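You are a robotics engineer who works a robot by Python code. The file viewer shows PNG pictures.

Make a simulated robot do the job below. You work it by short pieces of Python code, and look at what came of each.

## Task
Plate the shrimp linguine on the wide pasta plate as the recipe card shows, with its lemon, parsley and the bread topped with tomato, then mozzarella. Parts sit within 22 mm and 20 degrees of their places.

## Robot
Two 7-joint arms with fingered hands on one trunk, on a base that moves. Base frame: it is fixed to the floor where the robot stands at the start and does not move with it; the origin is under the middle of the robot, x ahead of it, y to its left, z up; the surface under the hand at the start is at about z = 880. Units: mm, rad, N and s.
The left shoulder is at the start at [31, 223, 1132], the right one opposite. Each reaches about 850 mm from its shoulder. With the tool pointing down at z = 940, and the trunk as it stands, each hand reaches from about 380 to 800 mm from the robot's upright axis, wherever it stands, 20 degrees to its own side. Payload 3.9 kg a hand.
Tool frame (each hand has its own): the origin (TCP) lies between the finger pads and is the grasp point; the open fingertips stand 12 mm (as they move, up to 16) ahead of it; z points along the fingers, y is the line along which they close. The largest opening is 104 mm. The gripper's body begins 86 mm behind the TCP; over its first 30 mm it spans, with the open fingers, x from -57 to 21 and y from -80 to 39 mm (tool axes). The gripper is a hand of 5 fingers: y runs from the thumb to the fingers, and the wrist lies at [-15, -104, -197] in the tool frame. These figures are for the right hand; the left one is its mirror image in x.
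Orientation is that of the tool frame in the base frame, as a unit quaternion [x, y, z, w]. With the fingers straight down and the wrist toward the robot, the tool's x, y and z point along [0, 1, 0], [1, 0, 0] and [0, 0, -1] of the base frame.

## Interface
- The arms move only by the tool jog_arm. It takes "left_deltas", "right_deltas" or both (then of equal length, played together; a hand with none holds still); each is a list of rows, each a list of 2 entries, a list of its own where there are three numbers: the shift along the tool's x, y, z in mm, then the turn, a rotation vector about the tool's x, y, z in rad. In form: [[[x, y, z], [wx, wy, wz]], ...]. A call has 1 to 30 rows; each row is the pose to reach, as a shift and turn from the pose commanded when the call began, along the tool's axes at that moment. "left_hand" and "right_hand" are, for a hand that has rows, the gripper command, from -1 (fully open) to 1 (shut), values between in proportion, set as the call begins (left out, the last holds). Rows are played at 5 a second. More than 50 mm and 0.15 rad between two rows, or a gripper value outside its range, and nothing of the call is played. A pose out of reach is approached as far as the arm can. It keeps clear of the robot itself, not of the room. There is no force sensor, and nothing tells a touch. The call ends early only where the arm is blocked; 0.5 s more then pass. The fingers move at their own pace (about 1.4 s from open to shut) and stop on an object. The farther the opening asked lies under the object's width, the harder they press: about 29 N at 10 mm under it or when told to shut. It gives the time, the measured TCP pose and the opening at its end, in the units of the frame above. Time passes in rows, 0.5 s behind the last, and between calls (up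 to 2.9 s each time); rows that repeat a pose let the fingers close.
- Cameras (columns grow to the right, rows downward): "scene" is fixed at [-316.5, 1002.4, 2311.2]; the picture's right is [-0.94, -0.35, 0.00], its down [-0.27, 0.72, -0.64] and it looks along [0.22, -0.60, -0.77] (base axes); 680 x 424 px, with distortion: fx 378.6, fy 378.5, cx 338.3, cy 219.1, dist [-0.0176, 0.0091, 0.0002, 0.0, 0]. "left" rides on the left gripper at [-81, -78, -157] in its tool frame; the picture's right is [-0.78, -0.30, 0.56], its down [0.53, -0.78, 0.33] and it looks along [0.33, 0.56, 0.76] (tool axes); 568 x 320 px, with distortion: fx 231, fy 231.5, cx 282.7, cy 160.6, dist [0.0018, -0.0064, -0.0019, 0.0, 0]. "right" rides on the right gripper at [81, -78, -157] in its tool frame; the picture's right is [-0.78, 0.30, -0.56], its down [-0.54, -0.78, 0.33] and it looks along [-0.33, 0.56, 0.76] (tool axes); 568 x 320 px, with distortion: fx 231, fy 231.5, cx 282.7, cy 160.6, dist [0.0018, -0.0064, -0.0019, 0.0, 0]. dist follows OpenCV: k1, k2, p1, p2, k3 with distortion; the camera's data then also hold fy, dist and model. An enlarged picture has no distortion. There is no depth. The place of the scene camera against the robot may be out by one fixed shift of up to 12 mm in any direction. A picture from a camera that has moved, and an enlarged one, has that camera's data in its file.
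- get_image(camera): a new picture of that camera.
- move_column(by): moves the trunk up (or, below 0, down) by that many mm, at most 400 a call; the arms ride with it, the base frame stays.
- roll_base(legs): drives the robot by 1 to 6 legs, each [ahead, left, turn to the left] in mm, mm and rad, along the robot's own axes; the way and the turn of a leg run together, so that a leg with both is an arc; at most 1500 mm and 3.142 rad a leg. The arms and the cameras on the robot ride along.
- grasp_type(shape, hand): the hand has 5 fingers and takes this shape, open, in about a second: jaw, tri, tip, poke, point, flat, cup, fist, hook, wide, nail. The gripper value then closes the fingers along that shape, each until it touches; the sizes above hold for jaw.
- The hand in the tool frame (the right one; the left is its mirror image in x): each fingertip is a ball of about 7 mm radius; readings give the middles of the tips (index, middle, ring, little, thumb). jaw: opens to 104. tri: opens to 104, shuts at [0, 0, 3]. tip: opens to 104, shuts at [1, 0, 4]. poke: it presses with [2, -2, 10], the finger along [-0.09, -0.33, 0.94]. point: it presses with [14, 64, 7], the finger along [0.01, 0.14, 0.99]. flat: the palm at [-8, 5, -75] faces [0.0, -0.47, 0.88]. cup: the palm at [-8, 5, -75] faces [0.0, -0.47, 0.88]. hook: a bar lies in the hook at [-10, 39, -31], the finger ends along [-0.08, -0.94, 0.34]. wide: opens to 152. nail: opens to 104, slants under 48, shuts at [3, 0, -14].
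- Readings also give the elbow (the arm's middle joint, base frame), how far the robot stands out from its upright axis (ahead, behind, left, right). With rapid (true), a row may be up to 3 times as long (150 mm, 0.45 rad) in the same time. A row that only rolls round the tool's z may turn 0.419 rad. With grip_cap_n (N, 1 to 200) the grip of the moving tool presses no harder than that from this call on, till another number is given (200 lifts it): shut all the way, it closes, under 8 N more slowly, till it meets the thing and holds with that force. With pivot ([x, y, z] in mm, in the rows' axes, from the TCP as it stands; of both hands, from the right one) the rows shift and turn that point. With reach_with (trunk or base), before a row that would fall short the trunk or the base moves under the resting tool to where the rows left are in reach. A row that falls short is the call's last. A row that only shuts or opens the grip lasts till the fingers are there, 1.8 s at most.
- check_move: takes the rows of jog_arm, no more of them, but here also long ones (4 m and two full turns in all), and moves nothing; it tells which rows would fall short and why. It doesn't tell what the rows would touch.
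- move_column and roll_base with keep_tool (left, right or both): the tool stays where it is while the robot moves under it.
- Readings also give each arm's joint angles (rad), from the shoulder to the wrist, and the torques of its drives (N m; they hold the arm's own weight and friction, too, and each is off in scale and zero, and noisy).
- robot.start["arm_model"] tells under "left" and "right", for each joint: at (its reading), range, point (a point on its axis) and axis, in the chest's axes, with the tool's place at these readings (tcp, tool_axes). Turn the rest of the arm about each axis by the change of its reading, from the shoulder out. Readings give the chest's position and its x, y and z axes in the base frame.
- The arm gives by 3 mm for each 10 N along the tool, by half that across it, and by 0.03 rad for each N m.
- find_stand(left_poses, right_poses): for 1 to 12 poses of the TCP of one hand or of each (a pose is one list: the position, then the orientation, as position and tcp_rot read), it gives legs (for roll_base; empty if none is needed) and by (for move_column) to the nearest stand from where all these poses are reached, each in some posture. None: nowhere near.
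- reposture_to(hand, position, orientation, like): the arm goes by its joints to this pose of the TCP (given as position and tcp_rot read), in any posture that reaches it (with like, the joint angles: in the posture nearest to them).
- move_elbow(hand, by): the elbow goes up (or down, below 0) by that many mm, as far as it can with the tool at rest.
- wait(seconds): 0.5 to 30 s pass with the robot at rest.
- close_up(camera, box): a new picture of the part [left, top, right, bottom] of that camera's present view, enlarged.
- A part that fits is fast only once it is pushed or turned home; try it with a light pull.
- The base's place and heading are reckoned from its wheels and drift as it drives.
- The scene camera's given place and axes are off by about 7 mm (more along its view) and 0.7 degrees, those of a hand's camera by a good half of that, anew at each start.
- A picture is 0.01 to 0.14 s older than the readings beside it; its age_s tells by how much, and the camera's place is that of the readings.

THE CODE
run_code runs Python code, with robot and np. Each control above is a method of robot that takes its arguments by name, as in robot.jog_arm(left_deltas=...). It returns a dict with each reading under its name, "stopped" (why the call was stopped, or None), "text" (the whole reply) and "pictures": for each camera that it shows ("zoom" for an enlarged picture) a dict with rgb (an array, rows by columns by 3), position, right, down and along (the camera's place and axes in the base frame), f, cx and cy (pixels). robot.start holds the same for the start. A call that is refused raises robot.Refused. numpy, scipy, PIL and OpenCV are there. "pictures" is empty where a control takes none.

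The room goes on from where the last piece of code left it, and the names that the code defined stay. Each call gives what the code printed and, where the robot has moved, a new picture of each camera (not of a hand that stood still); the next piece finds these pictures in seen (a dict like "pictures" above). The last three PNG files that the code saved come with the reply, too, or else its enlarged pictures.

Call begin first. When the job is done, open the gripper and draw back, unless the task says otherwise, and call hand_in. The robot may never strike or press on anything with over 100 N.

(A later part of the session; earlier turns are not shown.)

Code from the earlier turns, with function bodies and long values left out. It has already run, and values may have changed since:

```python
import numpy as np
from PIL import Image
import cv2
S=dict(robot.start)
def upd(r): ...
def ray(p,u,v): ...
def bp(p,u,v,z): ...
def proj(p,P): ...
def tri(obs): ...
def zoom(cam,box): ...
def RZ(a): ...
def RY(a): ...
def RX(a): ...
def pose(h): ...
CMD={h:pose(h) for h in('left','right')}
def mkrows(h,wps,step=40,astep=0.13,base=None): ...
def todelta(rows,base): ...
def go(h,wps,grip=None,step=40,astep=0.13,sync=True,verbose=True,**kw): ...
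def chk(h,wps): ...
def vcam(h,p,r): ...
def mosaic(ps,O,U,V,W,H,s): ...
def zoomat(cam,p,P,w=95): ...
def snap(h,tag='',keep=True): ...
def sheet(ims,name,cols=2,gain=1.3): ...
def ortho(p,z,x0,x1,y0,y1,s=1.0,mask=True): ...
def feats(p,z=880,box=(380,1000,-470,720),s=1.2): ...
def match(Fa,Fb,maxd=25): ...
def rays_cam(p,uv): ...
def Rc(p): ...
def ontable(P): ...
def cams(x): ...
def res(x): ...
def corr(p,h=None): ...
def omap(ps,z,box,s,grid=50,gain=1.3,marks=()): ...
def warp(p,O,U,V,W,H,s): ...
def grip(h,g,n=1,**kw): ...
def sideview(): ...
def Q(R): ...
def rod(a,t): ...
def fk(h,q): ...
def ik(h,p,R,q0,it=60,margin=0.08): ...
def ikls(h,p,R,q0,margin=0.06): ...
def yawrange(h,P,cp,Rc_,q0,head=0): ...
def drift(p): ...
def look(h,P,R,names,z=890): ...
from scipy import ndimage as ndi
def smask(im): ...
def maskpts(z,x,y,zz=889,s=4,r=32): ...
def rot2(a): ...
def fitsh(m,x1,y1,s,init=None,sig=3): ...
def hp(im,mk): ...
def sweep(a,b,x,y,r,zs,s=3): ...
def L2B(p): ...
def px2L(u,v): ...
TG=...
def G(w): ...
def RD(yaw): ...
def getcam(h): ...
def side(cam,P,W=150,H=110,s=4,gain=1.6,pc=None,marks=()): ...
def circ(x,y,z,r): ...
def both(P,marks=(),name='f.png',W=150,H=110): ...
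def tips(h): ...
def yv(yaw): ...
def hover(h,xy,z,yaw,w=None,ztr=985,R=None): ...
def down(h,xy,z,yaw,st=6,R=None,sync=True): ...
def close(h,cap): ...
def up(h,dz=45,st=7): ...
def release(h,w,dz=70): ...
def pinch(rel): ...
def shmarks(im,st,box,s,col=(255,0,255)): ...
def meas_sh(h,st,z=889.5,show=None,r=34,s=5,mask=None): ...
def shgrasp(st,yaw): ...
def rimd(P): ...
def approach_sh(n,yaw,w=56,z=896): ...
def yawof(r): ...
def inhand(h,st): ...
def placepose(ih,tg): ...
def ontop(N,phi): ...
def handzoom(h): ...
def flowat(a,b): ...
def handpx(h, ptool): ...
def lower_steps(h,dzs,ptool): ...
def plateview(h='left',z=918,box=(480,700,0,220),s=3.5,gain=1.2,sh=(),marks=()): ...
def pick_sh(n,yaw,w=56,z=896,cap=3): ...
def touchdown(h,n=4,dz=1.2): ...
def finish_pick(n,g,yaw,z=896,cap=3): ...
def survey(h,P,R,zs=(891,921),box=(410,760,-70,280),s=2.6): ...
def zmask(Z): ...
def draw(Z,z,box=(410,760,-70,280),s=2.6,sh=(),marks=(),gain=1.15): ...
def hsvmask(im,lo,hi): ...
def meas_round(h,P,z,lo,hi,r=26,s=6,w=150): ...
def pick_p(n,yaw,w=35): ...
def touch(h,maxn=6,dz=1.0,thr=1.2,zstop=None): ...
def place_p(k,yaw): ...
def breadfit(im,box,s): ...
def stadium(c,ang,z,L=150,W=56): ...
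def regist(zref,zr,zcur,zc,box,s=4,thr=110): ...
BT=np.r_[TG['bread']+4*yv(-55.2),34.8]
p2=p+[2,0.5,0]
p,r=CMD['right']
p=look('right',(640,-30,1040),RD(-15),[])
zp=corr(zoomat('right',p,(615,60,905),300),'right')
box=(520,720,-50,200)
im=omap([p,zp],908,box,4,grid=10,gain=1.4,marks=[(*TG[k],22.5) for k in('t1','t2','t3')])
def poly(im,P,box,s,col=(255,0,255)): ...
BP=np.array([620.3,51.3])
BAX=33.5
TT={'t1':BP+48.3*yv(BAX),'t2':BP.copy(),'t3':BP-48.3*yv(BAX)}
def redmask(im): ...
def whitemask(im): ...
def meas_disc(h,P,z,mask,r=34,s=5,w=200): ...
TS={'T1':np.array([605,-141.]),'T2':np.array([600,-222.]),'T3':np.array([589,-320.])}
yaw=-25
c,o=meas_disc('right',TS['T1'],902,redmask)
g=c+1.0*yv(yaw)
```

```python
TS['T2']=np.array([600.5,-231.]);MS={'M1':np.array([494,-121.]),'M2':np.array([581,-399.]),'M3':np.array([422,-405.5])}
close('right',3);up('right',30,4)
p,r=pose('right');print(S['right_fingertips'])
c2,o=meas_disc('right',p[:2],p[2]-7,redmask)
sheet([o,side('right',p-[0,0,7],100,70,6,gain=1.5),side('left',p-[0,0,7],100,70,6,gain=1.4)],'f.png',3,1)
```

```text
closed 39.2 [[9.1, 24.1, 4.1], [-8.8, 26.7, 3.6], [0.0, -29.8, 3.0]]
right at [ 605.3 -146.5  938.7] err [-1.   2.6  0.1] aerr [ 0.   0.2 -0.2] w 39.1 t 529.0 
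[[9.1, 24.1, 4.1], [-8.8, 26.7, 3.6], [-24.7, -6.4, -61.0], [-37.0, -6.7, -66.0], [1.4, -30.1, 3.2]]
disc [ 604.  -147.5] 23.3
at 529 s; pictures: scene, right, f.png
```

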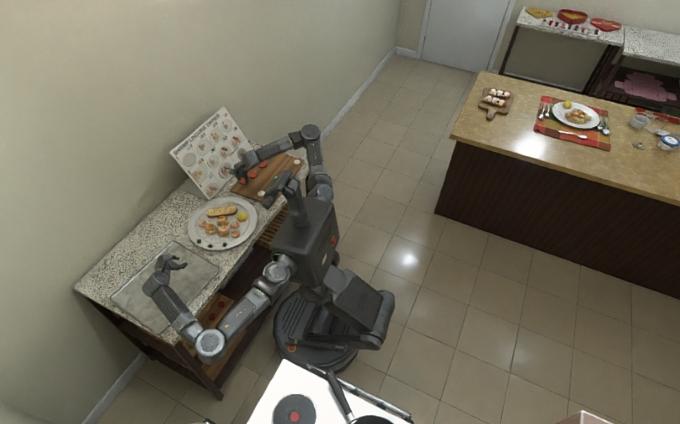

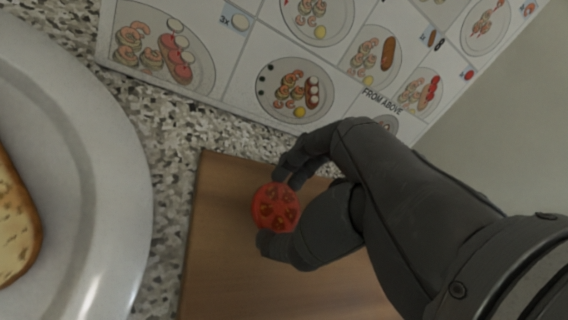

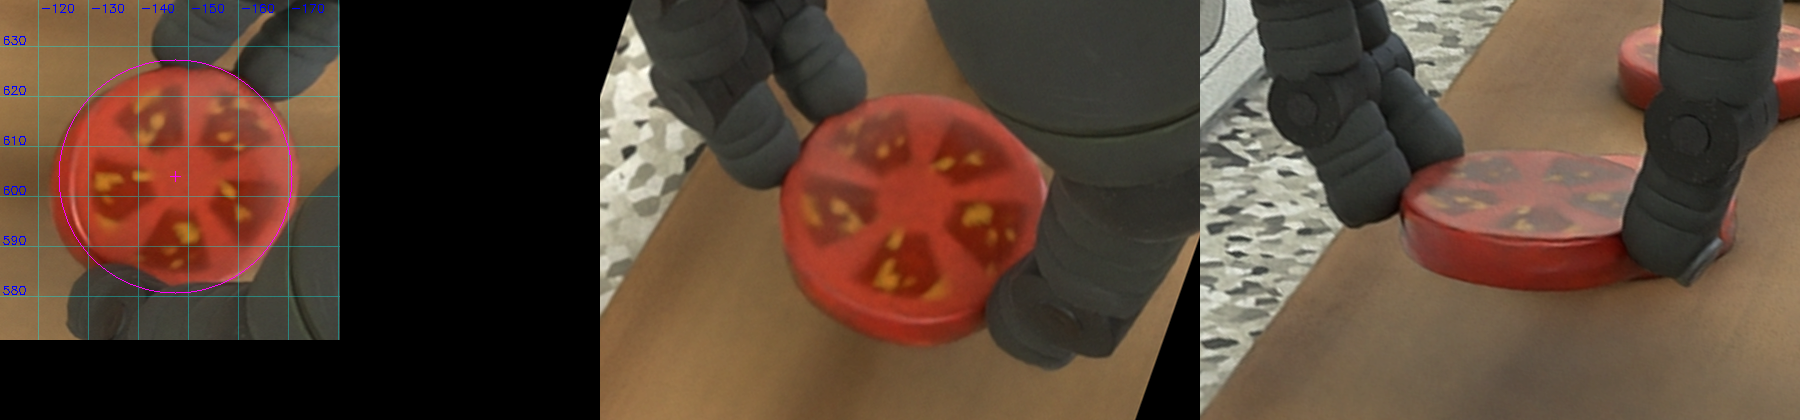

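```python
def carry(h,T,yaw,zh,ztr=965):
    p,r=pose(h)
    go(h,[((p[0],p[1],ztr),r,12),((*T,ztr),RD(yaw),25),((*T,zh),RD(yaw),8)],astep=0.09,verbose=False);upd(robot.wait(seconds=0.5))
yaw=-25;T=TT['t2']+1.8*yv(yaw)
carry('right',T,yaw,938)
pr=getcam('right');zc=corr(zoomat('right',pr,(*BP,909),330),'right')
box=(540,700,-30,130);im=omap([zc],909,box,3.3,grid=0,gain=1.5);poly(im,stadium(BP,BAX,0,150,54),box,3.3)
down('right',T,924.5,yaw,4)
touch('right',5,1.0,zstop=920.6)
sheet([im,side('right',(*BP,913),110,85,6,gain=1.5),side('left',(*BP,913),110,85,6,gain=1.3)],'f.png',3,1)
```

```text
right at [623.   50.  922.3] err [ 1.1 -0.5 -2.2] aerr [ 0.   0.  -0.2] w 39.5 t 534.1 
cmd 923.5 z 922.5 38.6 [15.96, -0.62, 5.84, -2.3, -0.83, 0.1, -0.04]
cmd 922.5 z 922.6 38.6 [15.7, -0.96, 6.01, -2.46, -0.83, 0.07, -0.04]
cmd 921.5 z 921.9 38.8 [15.22, -1.45, 5.86, -2.54, -0.7, 0.01, -0.08]
cmd 920.5 z 921.1 38.8 [14.31, -1.85, 5.48, -2.46, -0.65, 0.01, -0.02]
cmd 919.5 z 920.9 38.9 [13.43, -0.89, 4.65, -1.98, -0.34, 0.0, -0.13]
at 537 s; pictures: scene, right, f.png
```

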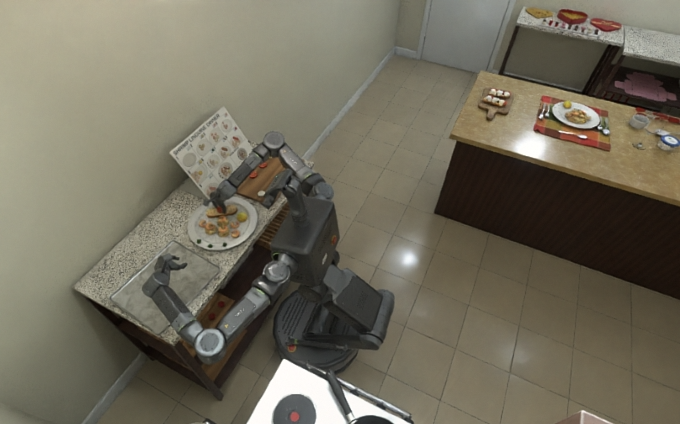

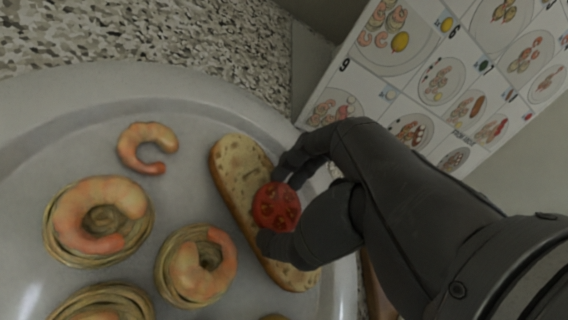

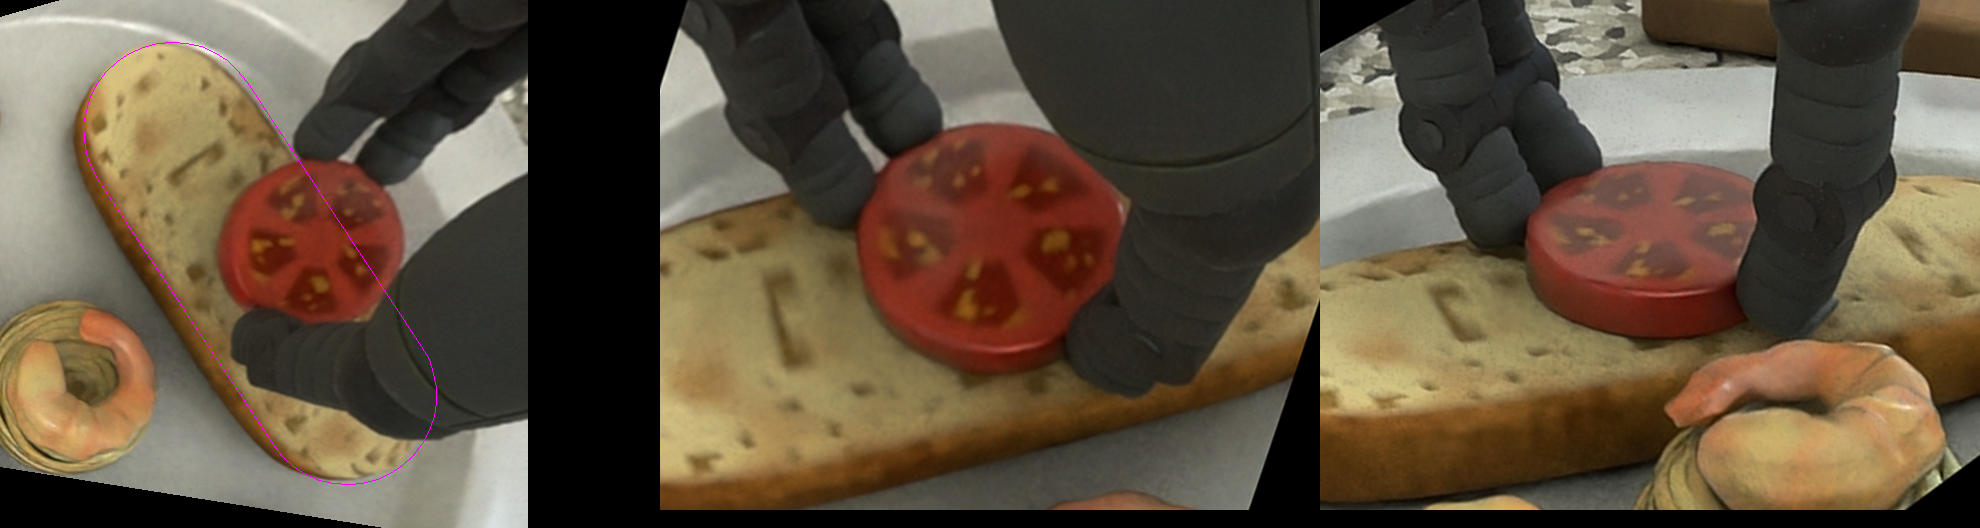

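```python
p,r=CMD['right'];go('right',[(p+[0,0,1.5],r)],sync=False,verbose=False)
release('right',54,50)
def breadview(h='right',z=917.5,marks=(),s=3.3):
    pr=getcam(h);zc=corr(zoomat(h,pr,(*BP,z),300),h)
    box=(540,700,-30,130);return omap([zc],z,box,s,grid=0,gain=1.5,marks=marks)
t2,o1=meas_disc('right',TT['t2'],913.5,redmask)
def pick_disc(P,yaw,w,mask,zmid=902,cap=3):
    hover('right',P,940,yaw,w,ztr=970)
    c,o=meas_disc('right',P,zmid,mask)
    g=c+1.0*yv(yaw)
    down('right',g,911,yaw,6)
    touch('right',4,0.8,thr=0.8,zstop=909.4)
    a=side('right',(*c,902),90,68,5,gain=1.5)
    close('right',cap);up('right',30,4)
    p,r=pose('right')
    c2,o2=meas_disc('right',p[:2],p[2]-7,mask)
    return [o,a,o2,side('left',p-[0,0,7],90,68,5,gain=1.4)]
ims=pick_disc(TS['T2'],-30,58,redmask)
sheet([o1]+ims[1:],'f.png',4,1)
```

```text
open 54.6 [[8.7, 34.4, 3.8], [-8.8, 34.4, 4.1], [-0.1, -34.8, 3.0]]
right at [623.9  50.3 970.6] err [ 2.  -0.2 -0.4] aerr [ 0.   0.2 -0.2] w 54.6 t 541.6 
disc [622.1  47.1] 23.4
disc [ 600.9 -230.5] 23.7
right at [ 602.4 -230.   910.7] err [ 0.6  1.  -0.3] aerr [ 0.  -0.3  0. ] w 58.3 t 546.8 
cmd 910.2 z 910.7 58.3 [11.22, -4.98, 6.78, -1.37, -0.78, -0.28, -0.06]
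cmd 909.4 z 910.0 58.3 [10.48, -5.78, 6.53, -1.57, -0.84, -0.34, -0.04]
cmd 908.6 z 909.7 58.3 [10.7, -5.95, 6.75, -1.41, -0.78, -0.29, -0.05]
closed 39.9 [[9.3, 25.3, 4.1], [-9.2, 25.3, 4.2], [0.0, -29.1, 2.8]]
right at [ 601.8 -231.9  939.4] err [ 0.  -0.9  0.8] aerr [ 0.  -0.3  0. ] w 39.9 t 552.1 
disc [ 600.4 -229.1] 22.9
at 552 s; pictures: scene, right, f.png
```

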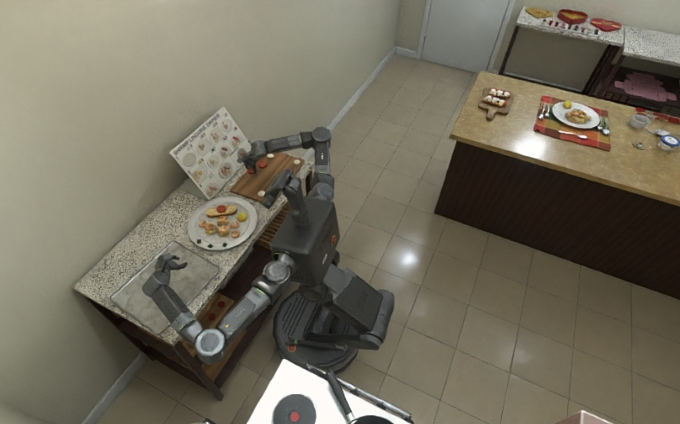

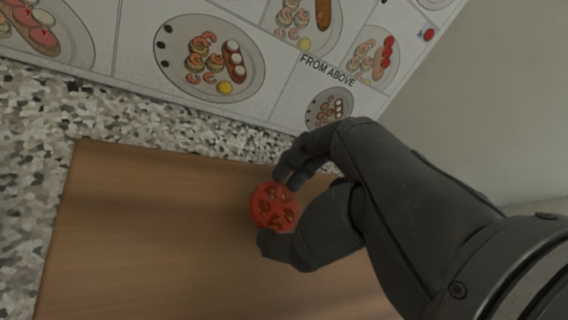

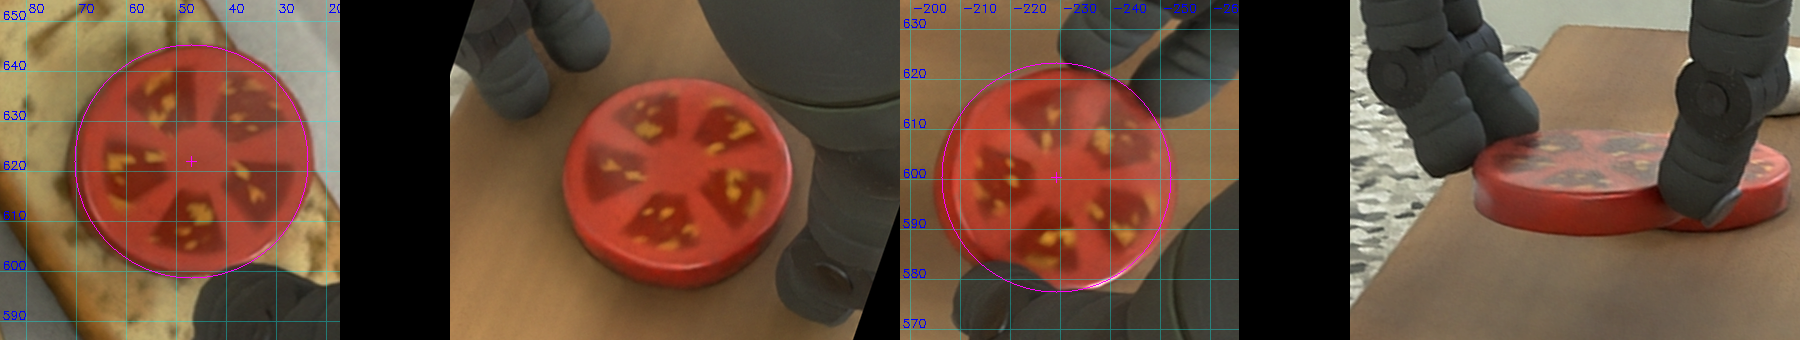

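```python
p,r=pose('right');ihd=rot2(-yawof(r))@(np.array([600.4,-229.1])-p[:2]);print(ihd)
ihd=np.array([-2.3,1.0])
yaw=-56.5;T=TT['t3']-0.7*yv(BAX)-rot2(yaw)@ihd
carry('right',T,yaw,934)
t2m,o=meas_disc('right',(621.5,48),913.5,redmask)
pr=getcam('right');zc=corr(zoomat('right',pr,(*BP,909),330),'right')
box=(530,700,-30,130);im=omap([zc],909,box,3.3,grid=0,gain=1.5);poly(im,stadium(BP,BAX,0,150,54),box,3.3)
print(pose('right')[0],T,(t2m-BP)@yv(BAX),(t2m-BP)@yv(BAX-90))
sheet([im,o],'f.png',2,1)
```

```text
[-2.6  1.7]
disc [623.7  48.1] 23.5
[579.2  23.6 933.6] [579.9  21.8] 1.0832039527944395 4.541529813802399
at 557 s; pictures: scene, right, f.png
```

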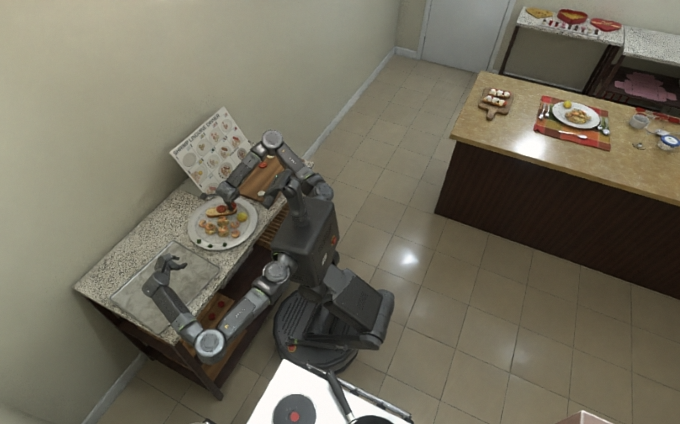

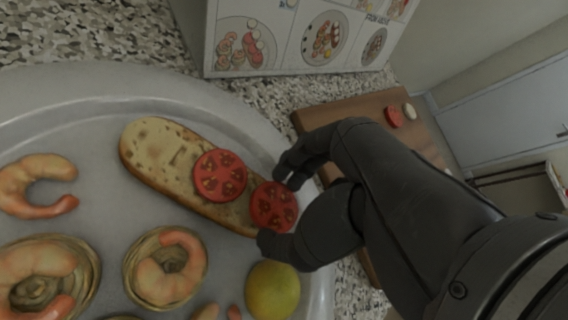

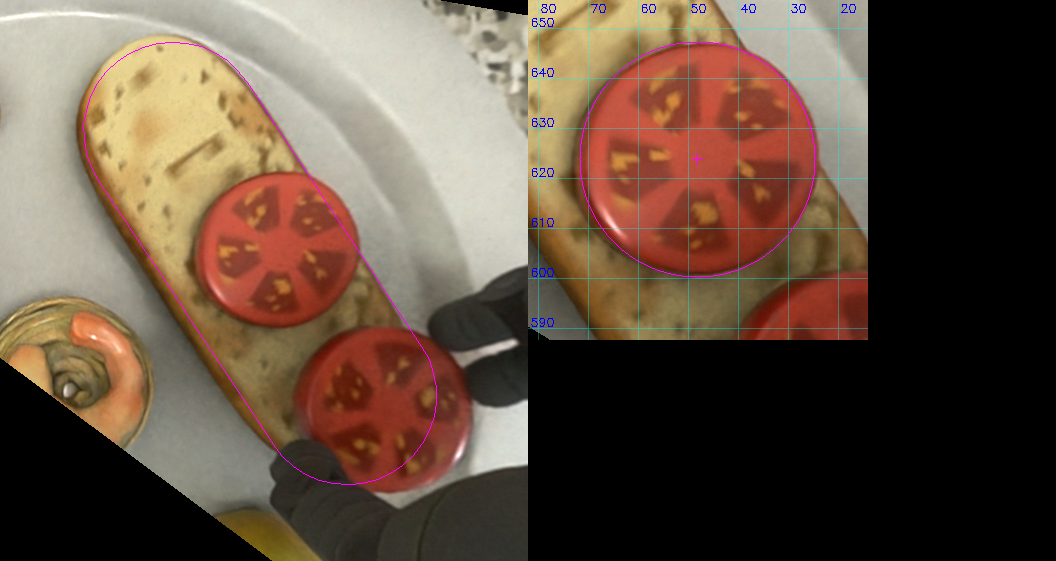

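```python
tg=BP-47.3*yv(BAX)-0.8*yv(BAX-90);T=tg-rot2(yaw)@ihd
down('right',T,924.5,yaw,4)
touch('right',5,1.0,zstop=921.4)
a=side('right',(*tg,913),100,80,5,gain=1.5);b=side('left',(*tg,913),100,80,5,gain=1.3)
release('right',54,50)
t3,o=meas_disc('right',tg,914,redmask);print(tg)
sheet([a,b,breadview(z=918,s=2.5)],'f.png',3,1)
```

```text
right at [581.3  22.5 924.9] err [ 0.4 -0.9  0.4] aerr [-0.2 -0.2 -0.1] w 39.8 t 558.3 
cmd 923.5 z 924.1 39.8 [14.85, -0.39, 5.22, -2.83, -0.71, 0.35, -0.03]
cmd 922.5 z 922.9 39.8 [14.74, -1.43, 5.08, -2.78, -0.58, 0.31, -0.03]
cmd 921.5 z 922.5 39.8 [13.77, -1.51, 4.87, -2.47, -0.32, 0.24, -0.07]
cmd 920.5 z 922.5 39.8 [13.94, -1.46, 4.76, -2.19, -0.34, 0.15, -0.07]
open 53.7 [[8.9, 33.9, 4.5], [-8.5, 34.2, 3.2], [0.8, -34.9, 3.8]]
right at [581.1  23.5 970.3] err [ 0.2  0.1 -0.2] aerr [-0.3 -0.2 -0.1] w 53.7 t 563.7 
disc [579.   21.6] 23.5
[580.4  25.9]
at 564 s; pictures: scene, right, f.png
```

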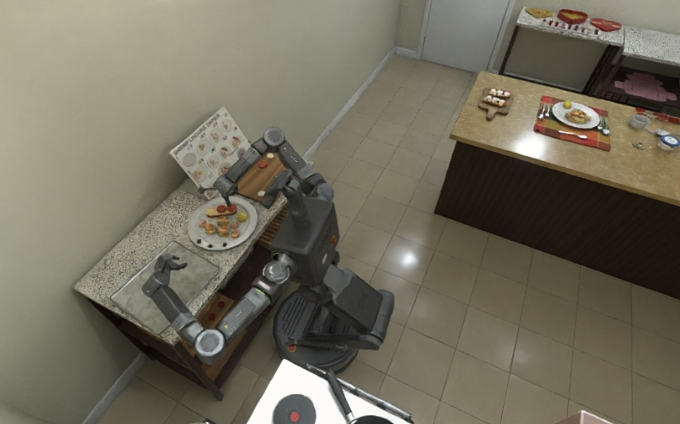

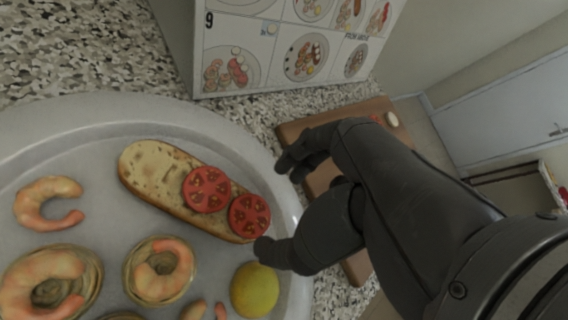

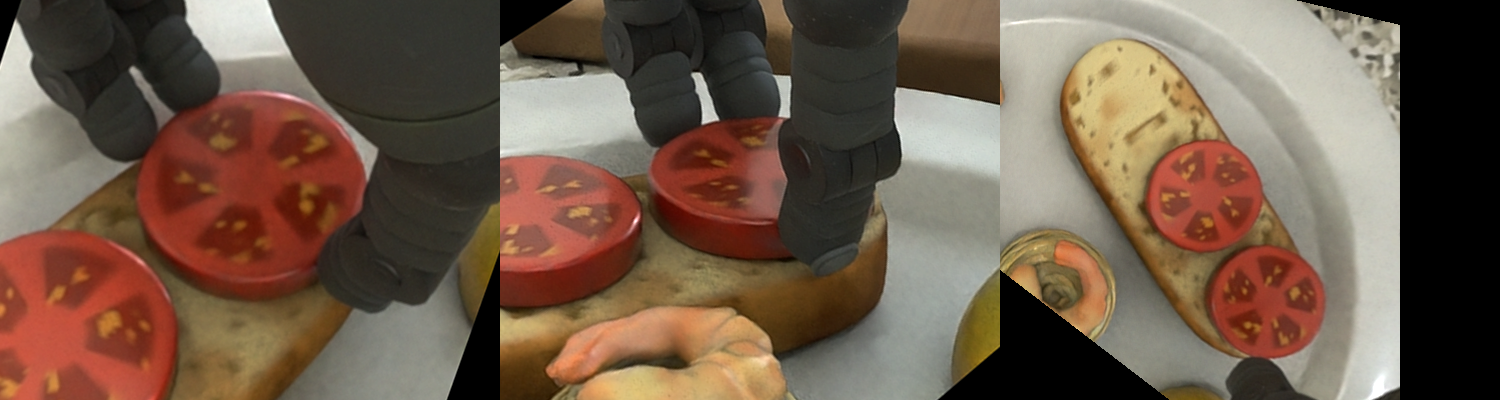

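```python
p=look('right',(640,-50,1030),RD(-15),[]);print(p['position'])
t2,_=meas_disc('right',(622,48),915,redmask);t3,_=meas_disc('right',(580,23),915,redmask)
pr=getcam('right');zc=corr(zoomat('right',pr,(*BP,909),330),'right')
box=(530,700,-30,130);im=omap([zc],910,box,3.3,grid=0,gain=1.5);poly(im,stadium(BP,BAX,0,150,54),box,3.3)
for t in(t2,t3): print((t-BP)@yv(BAX),(t-BP)@yv(BAX-90))
ims=pick_disc(TS['T3'],-30,58,redmask)
sheet([im]+ims[2:],'f.png',3,1)
```

```text
right at [ 639.1  -49.9 1028.6] err [-0.9  0.1 -1.4] aerr [ 0.2 -0.3 -0.1] w 53.7 t 566.1 
[ 583.4   49.  1189. ]
disc [621.8  49.6] 22.9
disc [579.1  24.1] 22.8
0.28837958252778273 2.286677298334804
-49.366990276463866 -0.09377293944758491
disc [ 590.  -320.5] 23.9
right at [ 591.9 -320.3  910.6] err [ 1.   0.7 -0.4] aerr [-0.2  0.1 -0.3] w 56.9 t 572.2 
cmd 910.2 z 910.8 56.9 [9.71, -6.21, 7.14, -0.75, -0.78, -0.4, -0.01]
cmd 909.4 z 910.8 56.9 [9.68, -6.32, 7.02, -0.99, -0.69, -0.47, -0.05]
closed 39.9 [[8.4, 25.1, 4.1], [-8.9, 26.3, 4.1], [-0.6, -29.1, 2.8]]
right at [ 592.  -321.   939.9] err [ 1.1 -0.   0.5] aerr [-0.2  0.1 -0.3] w 39.2 t 577.0 
disc [ 590.1 -320.9] 23.1
at 577 s; pictures: scene, right, f.png
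```

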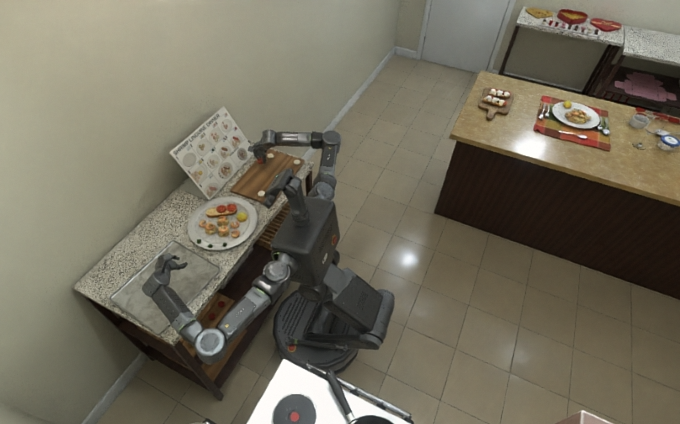

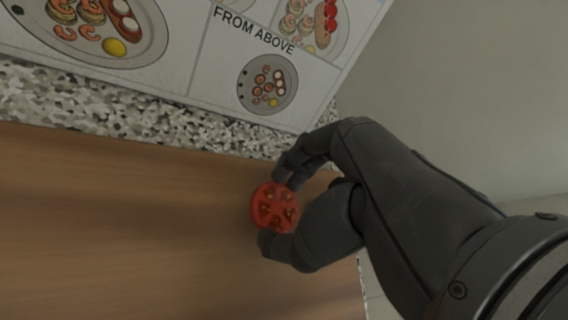

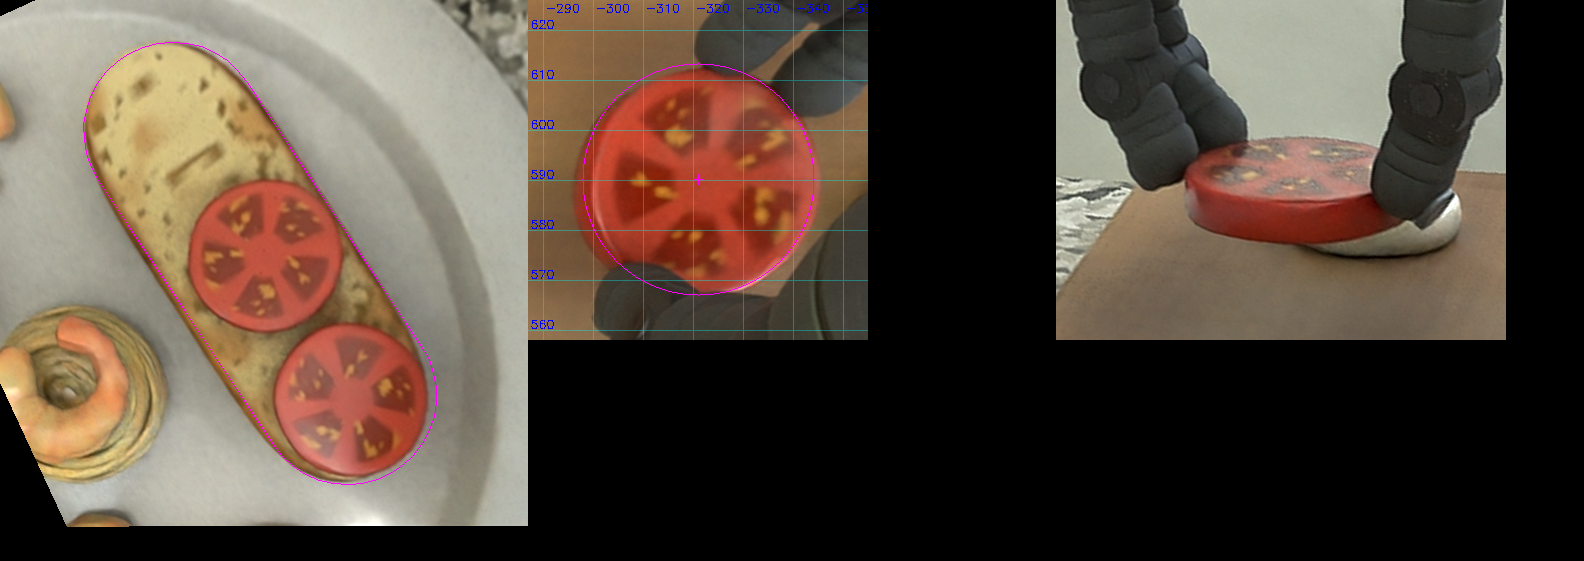

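```python
ihd=np.array([-1.5,-0.7]);yaw=-56.5
tg=BP+48.6*yv(BAX);T=tg-rot2(yaw)@ihd
carry('right',T,yaw,936)
print(S['right_grip_width'])
down('right',T,925.5,yaw,4)
touch('right',5,1.0,zstop=922)
a=side('right',(*tg,913),100,80,5,gain=1.5);b=side('left',(*tg,913),100,80,5,gain=1.3)
sheet([a,b],'f.png',3,1)
```

```text
0.0
right at [661.9  76.8 923.4] err [-0.3 -0.5 -2.1] aerr [-0.4  0.1  0.1] w 0.0 t 584.3 
cmd 924.5 z 923.8 0.0 [17.87, 0.45, 5.23, -2.62, -0.72, 0.28, -0.05]
cmd 923.5 z 925.0 0.0 [17.39, -0.4, 5.12, -2.69, -0.74, 0.28, -0.03]
at 585 s; pictures: scene, right, f.png
```

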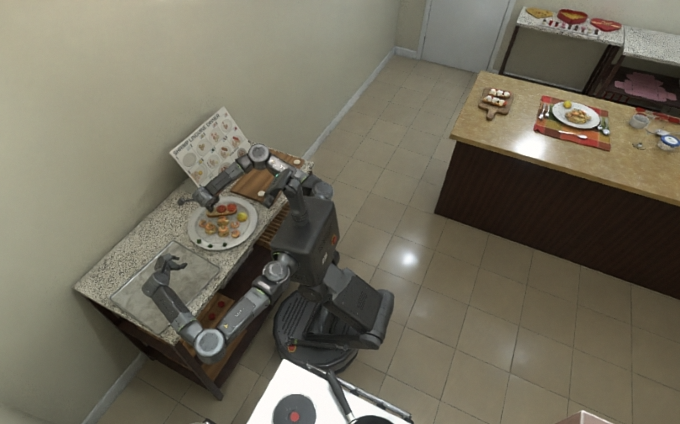

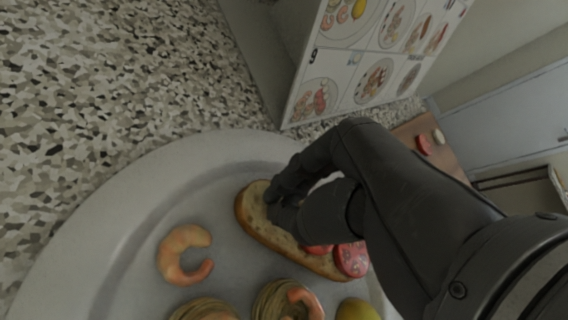

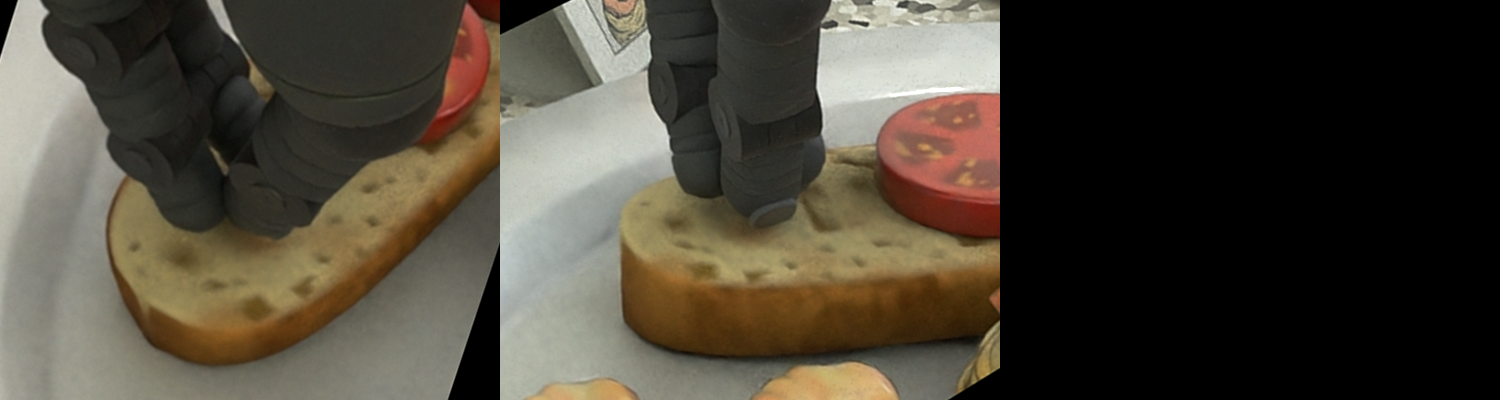

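```python
p,r=CMD['right'];go('right',[(p+[0,0,20],r,8),(p+[0,0,70],r,20)],sync=False,verbose=False)
grip('right',G(58),1)
p=look('right',(600,-400,1030),RD(-25),[]);print(p['position'])
zc=corr(zoomat('right',p,(580,-330,900),300),'right')
box=(380,700,-460,-200)
sheet([omap([p,zc],904,box,2.2,grid=20,gain=1.5,marks=[(590,-320.5,22.5)]),side('left',(585,-330,902),140,90,5,gain=1.4)],'f.png',2,1)
```

```text
right at [ 598.7 -402.7 1029.1] err [-1.3 -2.7 -0.9] aerr [ 0.4 -0.  -0.2] w 57.4 t 591.3 
[ 563.8 -296.2 1186.1]
at 592 s; pictures: scene, right, f.png
```

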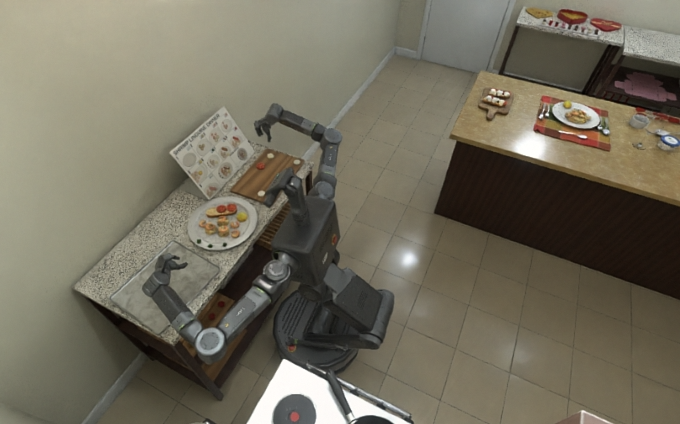

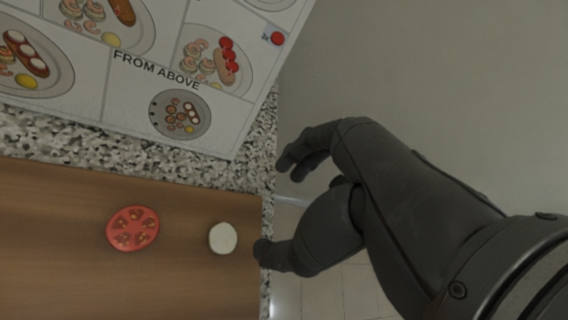

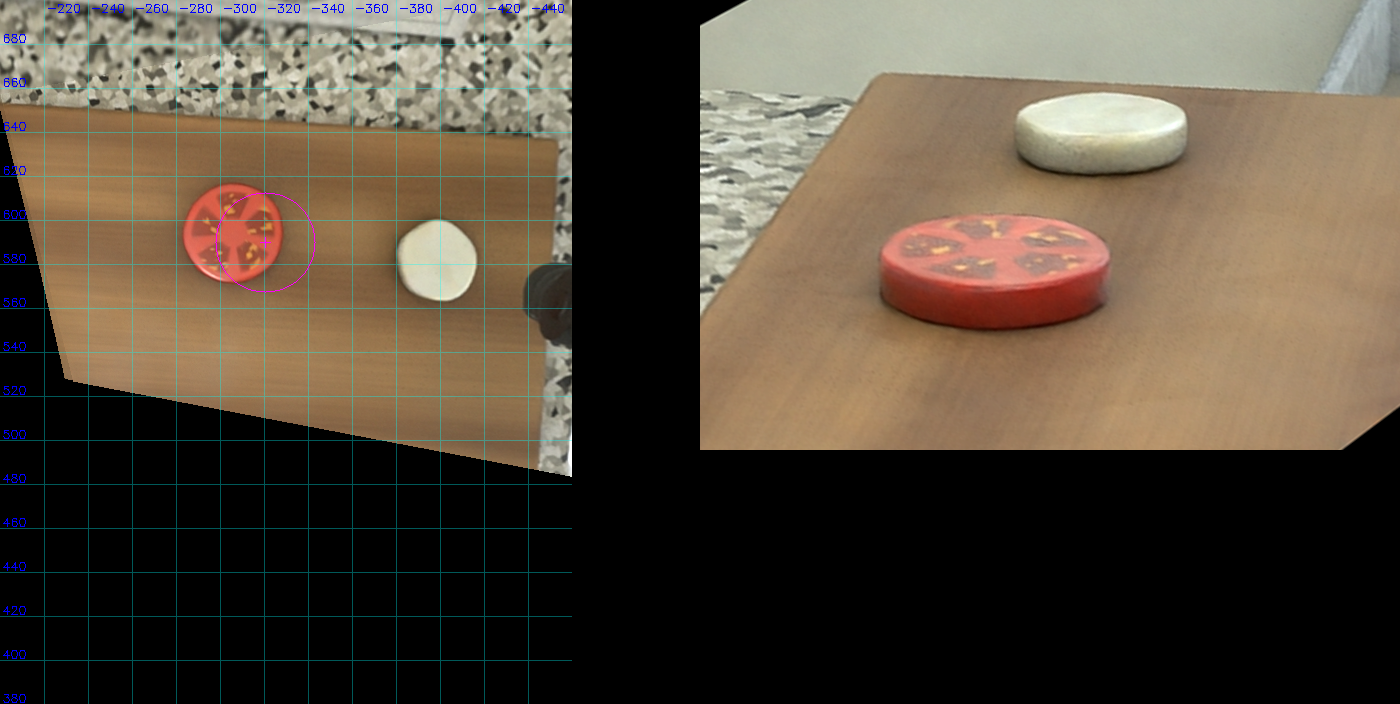

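```python
def touch2(h,maxn=7,dz=0.8,zmin=906.5):
    T0=np.array(S[h+'_joint torques']);hist=[T0]
    for i in range(maxn):
        if CMD[h][0][2]-dz<zmin: break
        p,r=CMD[h];go(h,[(p-[0,0,dz],r),(p-[0,0,dz],r)],sync=False,verbose=False)
        e=pose(h)[0][2]-CMD[h][0][2];Tq=np.array(S[h+'_joint torques'])
        ref=np.median(hist,0);hist.append(Tq)
        print('cmd',round(CMD[h][0][2],1),'z',pose(h)[0][2],S[h+'_grip_width'],S[h+'_joint torques'])
        if e>0.9 and (ref[0]-Tq[0])+(ref[2]-Tq[2])>1.5: return True
    return False
yaw=-30
hover('right',(594,-305.5),940,yaw,56,ztr=970)
c,o=meas_disc('right',(594,-305.5),902.5,redmask)
g=c+1.0*yv(yaw)
down('right',g,911.5,yaw,6)
print(touch2('right'))
sheet([o,side('right',(*c,902),100,70,6,gain=1.5),side('left',(*c,902),100,70,7,gain=1.4)],'f.png',2,1)
```

```text
disc [ 592.7 -305.5] 23.7
right at [ 595.5 -306.3  912.1] err [ 2.  -0.3  0.6] aerr [0.  0.4 0.3] w 56.3 t 596.1 
cmd 910.7 z 912.0 56.3 [9.99, -5.45, 6.96, -1.0, -0.71, -0.44, -0.04]
cmd 909.9 z 911.6 56.3 [9.62, -5.79, 7.05, -1.24, -0.64, -0.48, -0.08]
cmd 909.1 z 910.2 56.3 [9.67, -4.92, 6.82, -0.89, -0.78, -0.53, -0.03]
cmd 908.3 z 910.0 56.3 [9.98, -4.89, 6.98, -0.71, -0.79, -0.37, -0.02]
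cmd 907.5 z 908.1 56.3 [9.82, -5.77, 6.93, -1.06, -0.72, -0.47, -0.03]
cmd 906.7 z 908.0 56.3 [10.01, -4.72, 6.93, -0.87, -0.66, -0.43, -0.09]
False
at 600 s; pictures: scene, right, f.png
```

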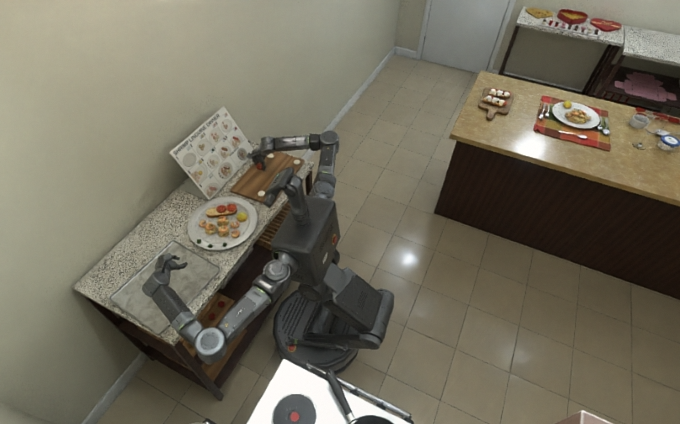

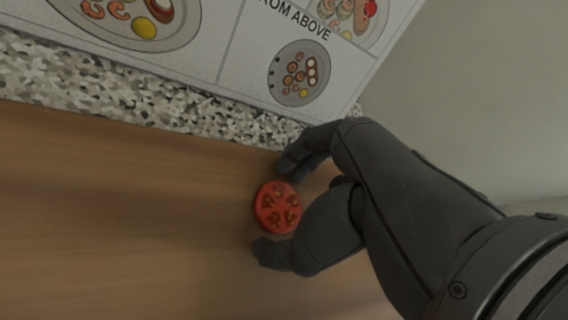

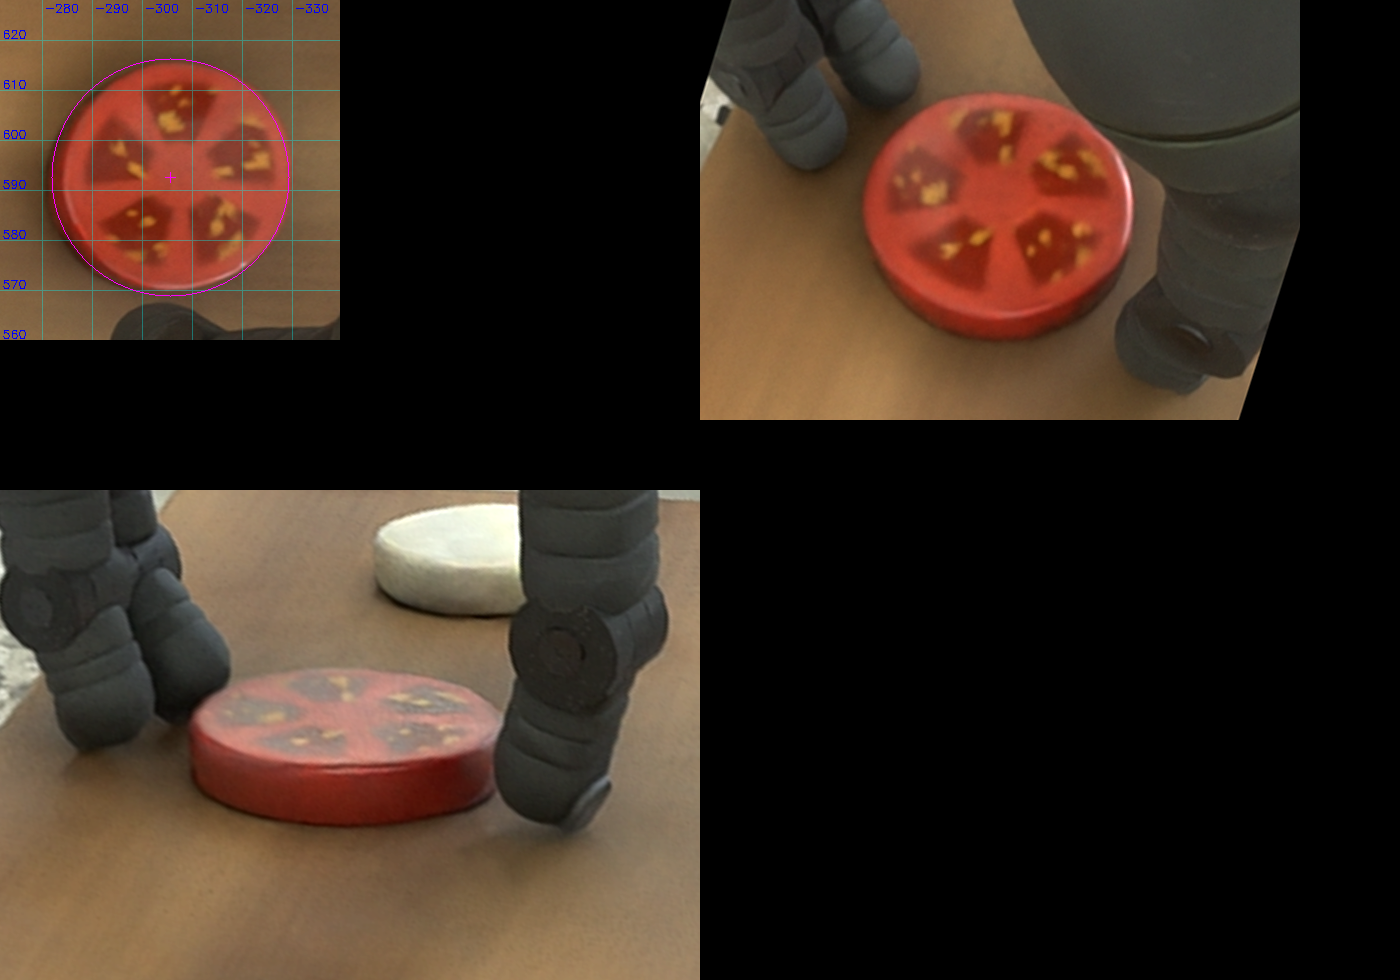

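```python
print(touch2('right',4,0.8,903.5))
sheet([side('right',(*c,902),100,70,6,gain=1.5),side('left',(*c,902),100,70,7,gain=1.4)],'f.png',2,1)
```

```text
cmd 905.9 z 908.0 56.3 [9.98, -4.96, 6.82, -1.0, -0.69, -0.41, -0.04]
cmd 905.1 z 907.8 56.3 [9.04, -4.78, 6.07, -0.31, -0.46, -0.3, -0.03]
True
at 601 s; pictures: scene, f.png
```

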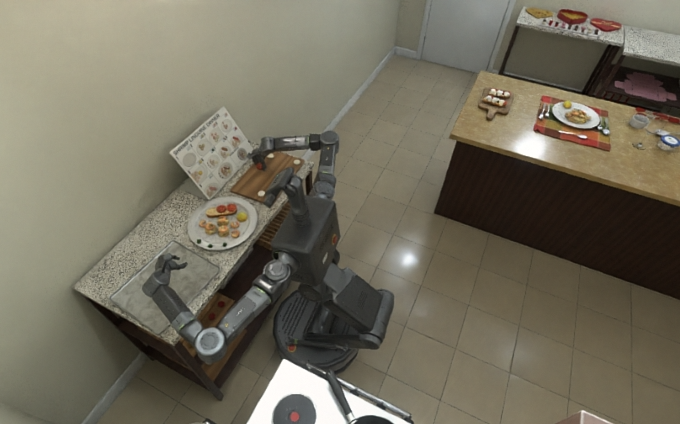

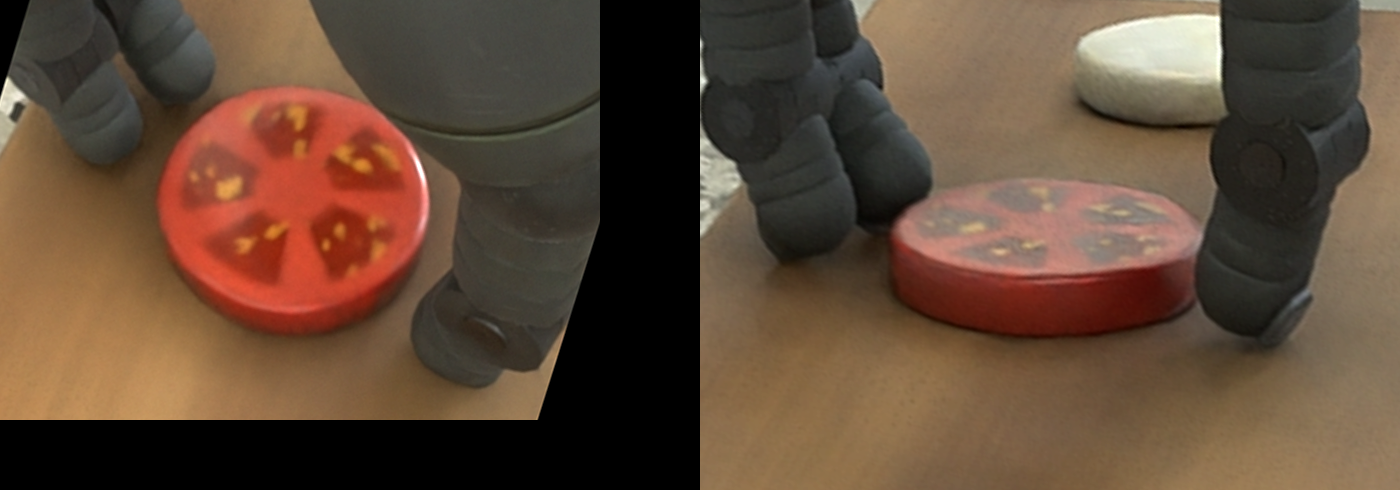

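```python
def holdtest(h='right',dz=10,t=4):
    p,r=CMD[h];go(h,[(p+[0,0,dz],r,3),(p+[0,0,dz],r)],sync=False)
    p,r=pose(h);w0=S[h+'_grip_width']
    a=side('left',p-[0,0,6],90,60,7,gain=1.4)
    z,uv=handpx(h,[[0,0,3],[8,5,3],[8,-8,3]]);A=cv2.cvtColor(z['rgb'],cv2.COLOR_RGB2GRAY)
    upd(robot.wait(seconds=t))
    f=flowat(A,handzoom(h));print('creep px',[f[int(v),int(u)].round(1).tolist() for u,v in uv],w0,S[h+'_grip_width'],np.array(S[h+'_fingertips'])[[0,1,4]].tolist())
    return [a,side('left',p-[0,0,6],90,60,7,gain=1.4),side(h,p-[0,0,6],90,60,7,gain=1.5)]
close('right',3)
sheet(holdtest(),'f.png',3,1)
```

```text
closed 40.0 [[9.3, 24.9, 4.1], [-8.9, 26.7, 3.3], [0.0, -30.0, 3.2]]
right at [ 594.9 -303.9  916.7] err [1.4 2.1 1.6] aerr [-0.   0.5  0.1] w 39.7 t 604.1 
creep px [[-0.0, 0.0], [-0.5, 0.6000000238418579], [-0.699999988079071, 0.6000000238418579]] 39.7 40.4 [[9.0, 23.6, 3.7], [-9.2, 26.9, 3.3], [0.0, -30.0, 3.2]]
at 608 s; pictures: scene, right, f.png
```

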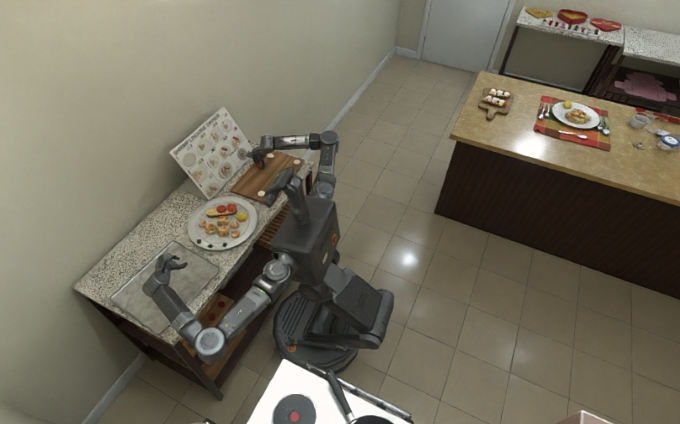

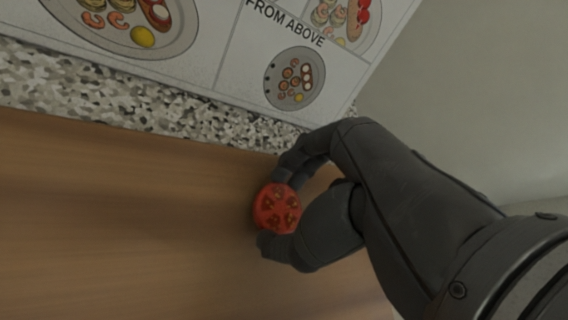

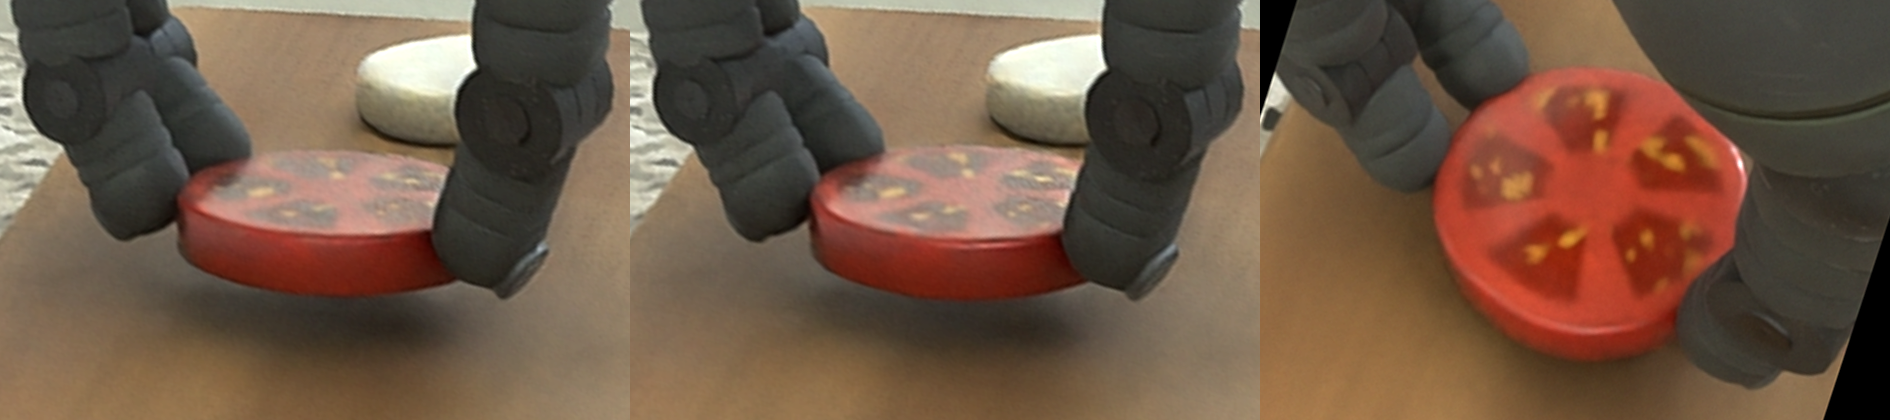

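```python
ihd=np.array([-1.5,-0.7]);yaw=-56.5
tg=BP+48.6*yv(BAX);T=tg-rot2(yaw)@ihd
go('right',[((600,-290,922),RD(-32),12),((620,-120,925),RD(-45),25),((635,-50,942),RD(-52),22),((*T,942),RD(yaw),22),((*T,934),RD(yaw),8)],astep=0.09,sync=False)
assert S['right_grip_width']>30
upd(robot.wait(seconds=0.5))
down('right',T,924,yaw,4)
print(touch2('right',7,0.9,918))
a=side('right',(*tg,913),100,80,5,gain=1.5);b=side('left',(*tg,913),100,80,5,gain=1.3)
sheet([a,b],'f.png',2,1)
```

```text
right at [662.   78.4 935. ] err [-0.2  1.1  1. ] aerr [-0.1  0.2 -0.1] w 38.3 t 612.6 
right at [663.1  77.5 923.5] err [ 0.9  0.2 -0.5] aerr [ 0.6  0.1 -0. ] w 39.3 t 614.8 
cmd 923.1 z 923.9 39.8 [17.47, -0.53, 5.24, -2.44, -0.8, 0.23, 0.0]
cmd 922.2 z 923.8 39.8 [17.76, -0.23, 5.46, -2.19, -0.73, 0.26, -0.05]
cmd 921.3 z 922.3 39.8 [17.58, 0.26, 5.41, -2.16, -0.73, 0.26, -0.05]
cmd 920.4 z 922.3 39.8 [17.52, 0.05, 5.16, -2.37, -0.69, 0.24, -0.08]
cmd 919.5 z 922.2 39.9 [16.44, -0.87, 4.92, -2.29, -0.57, 0.1, -0.03]
True
at 618 s; pictures: scene, right, f.png
```

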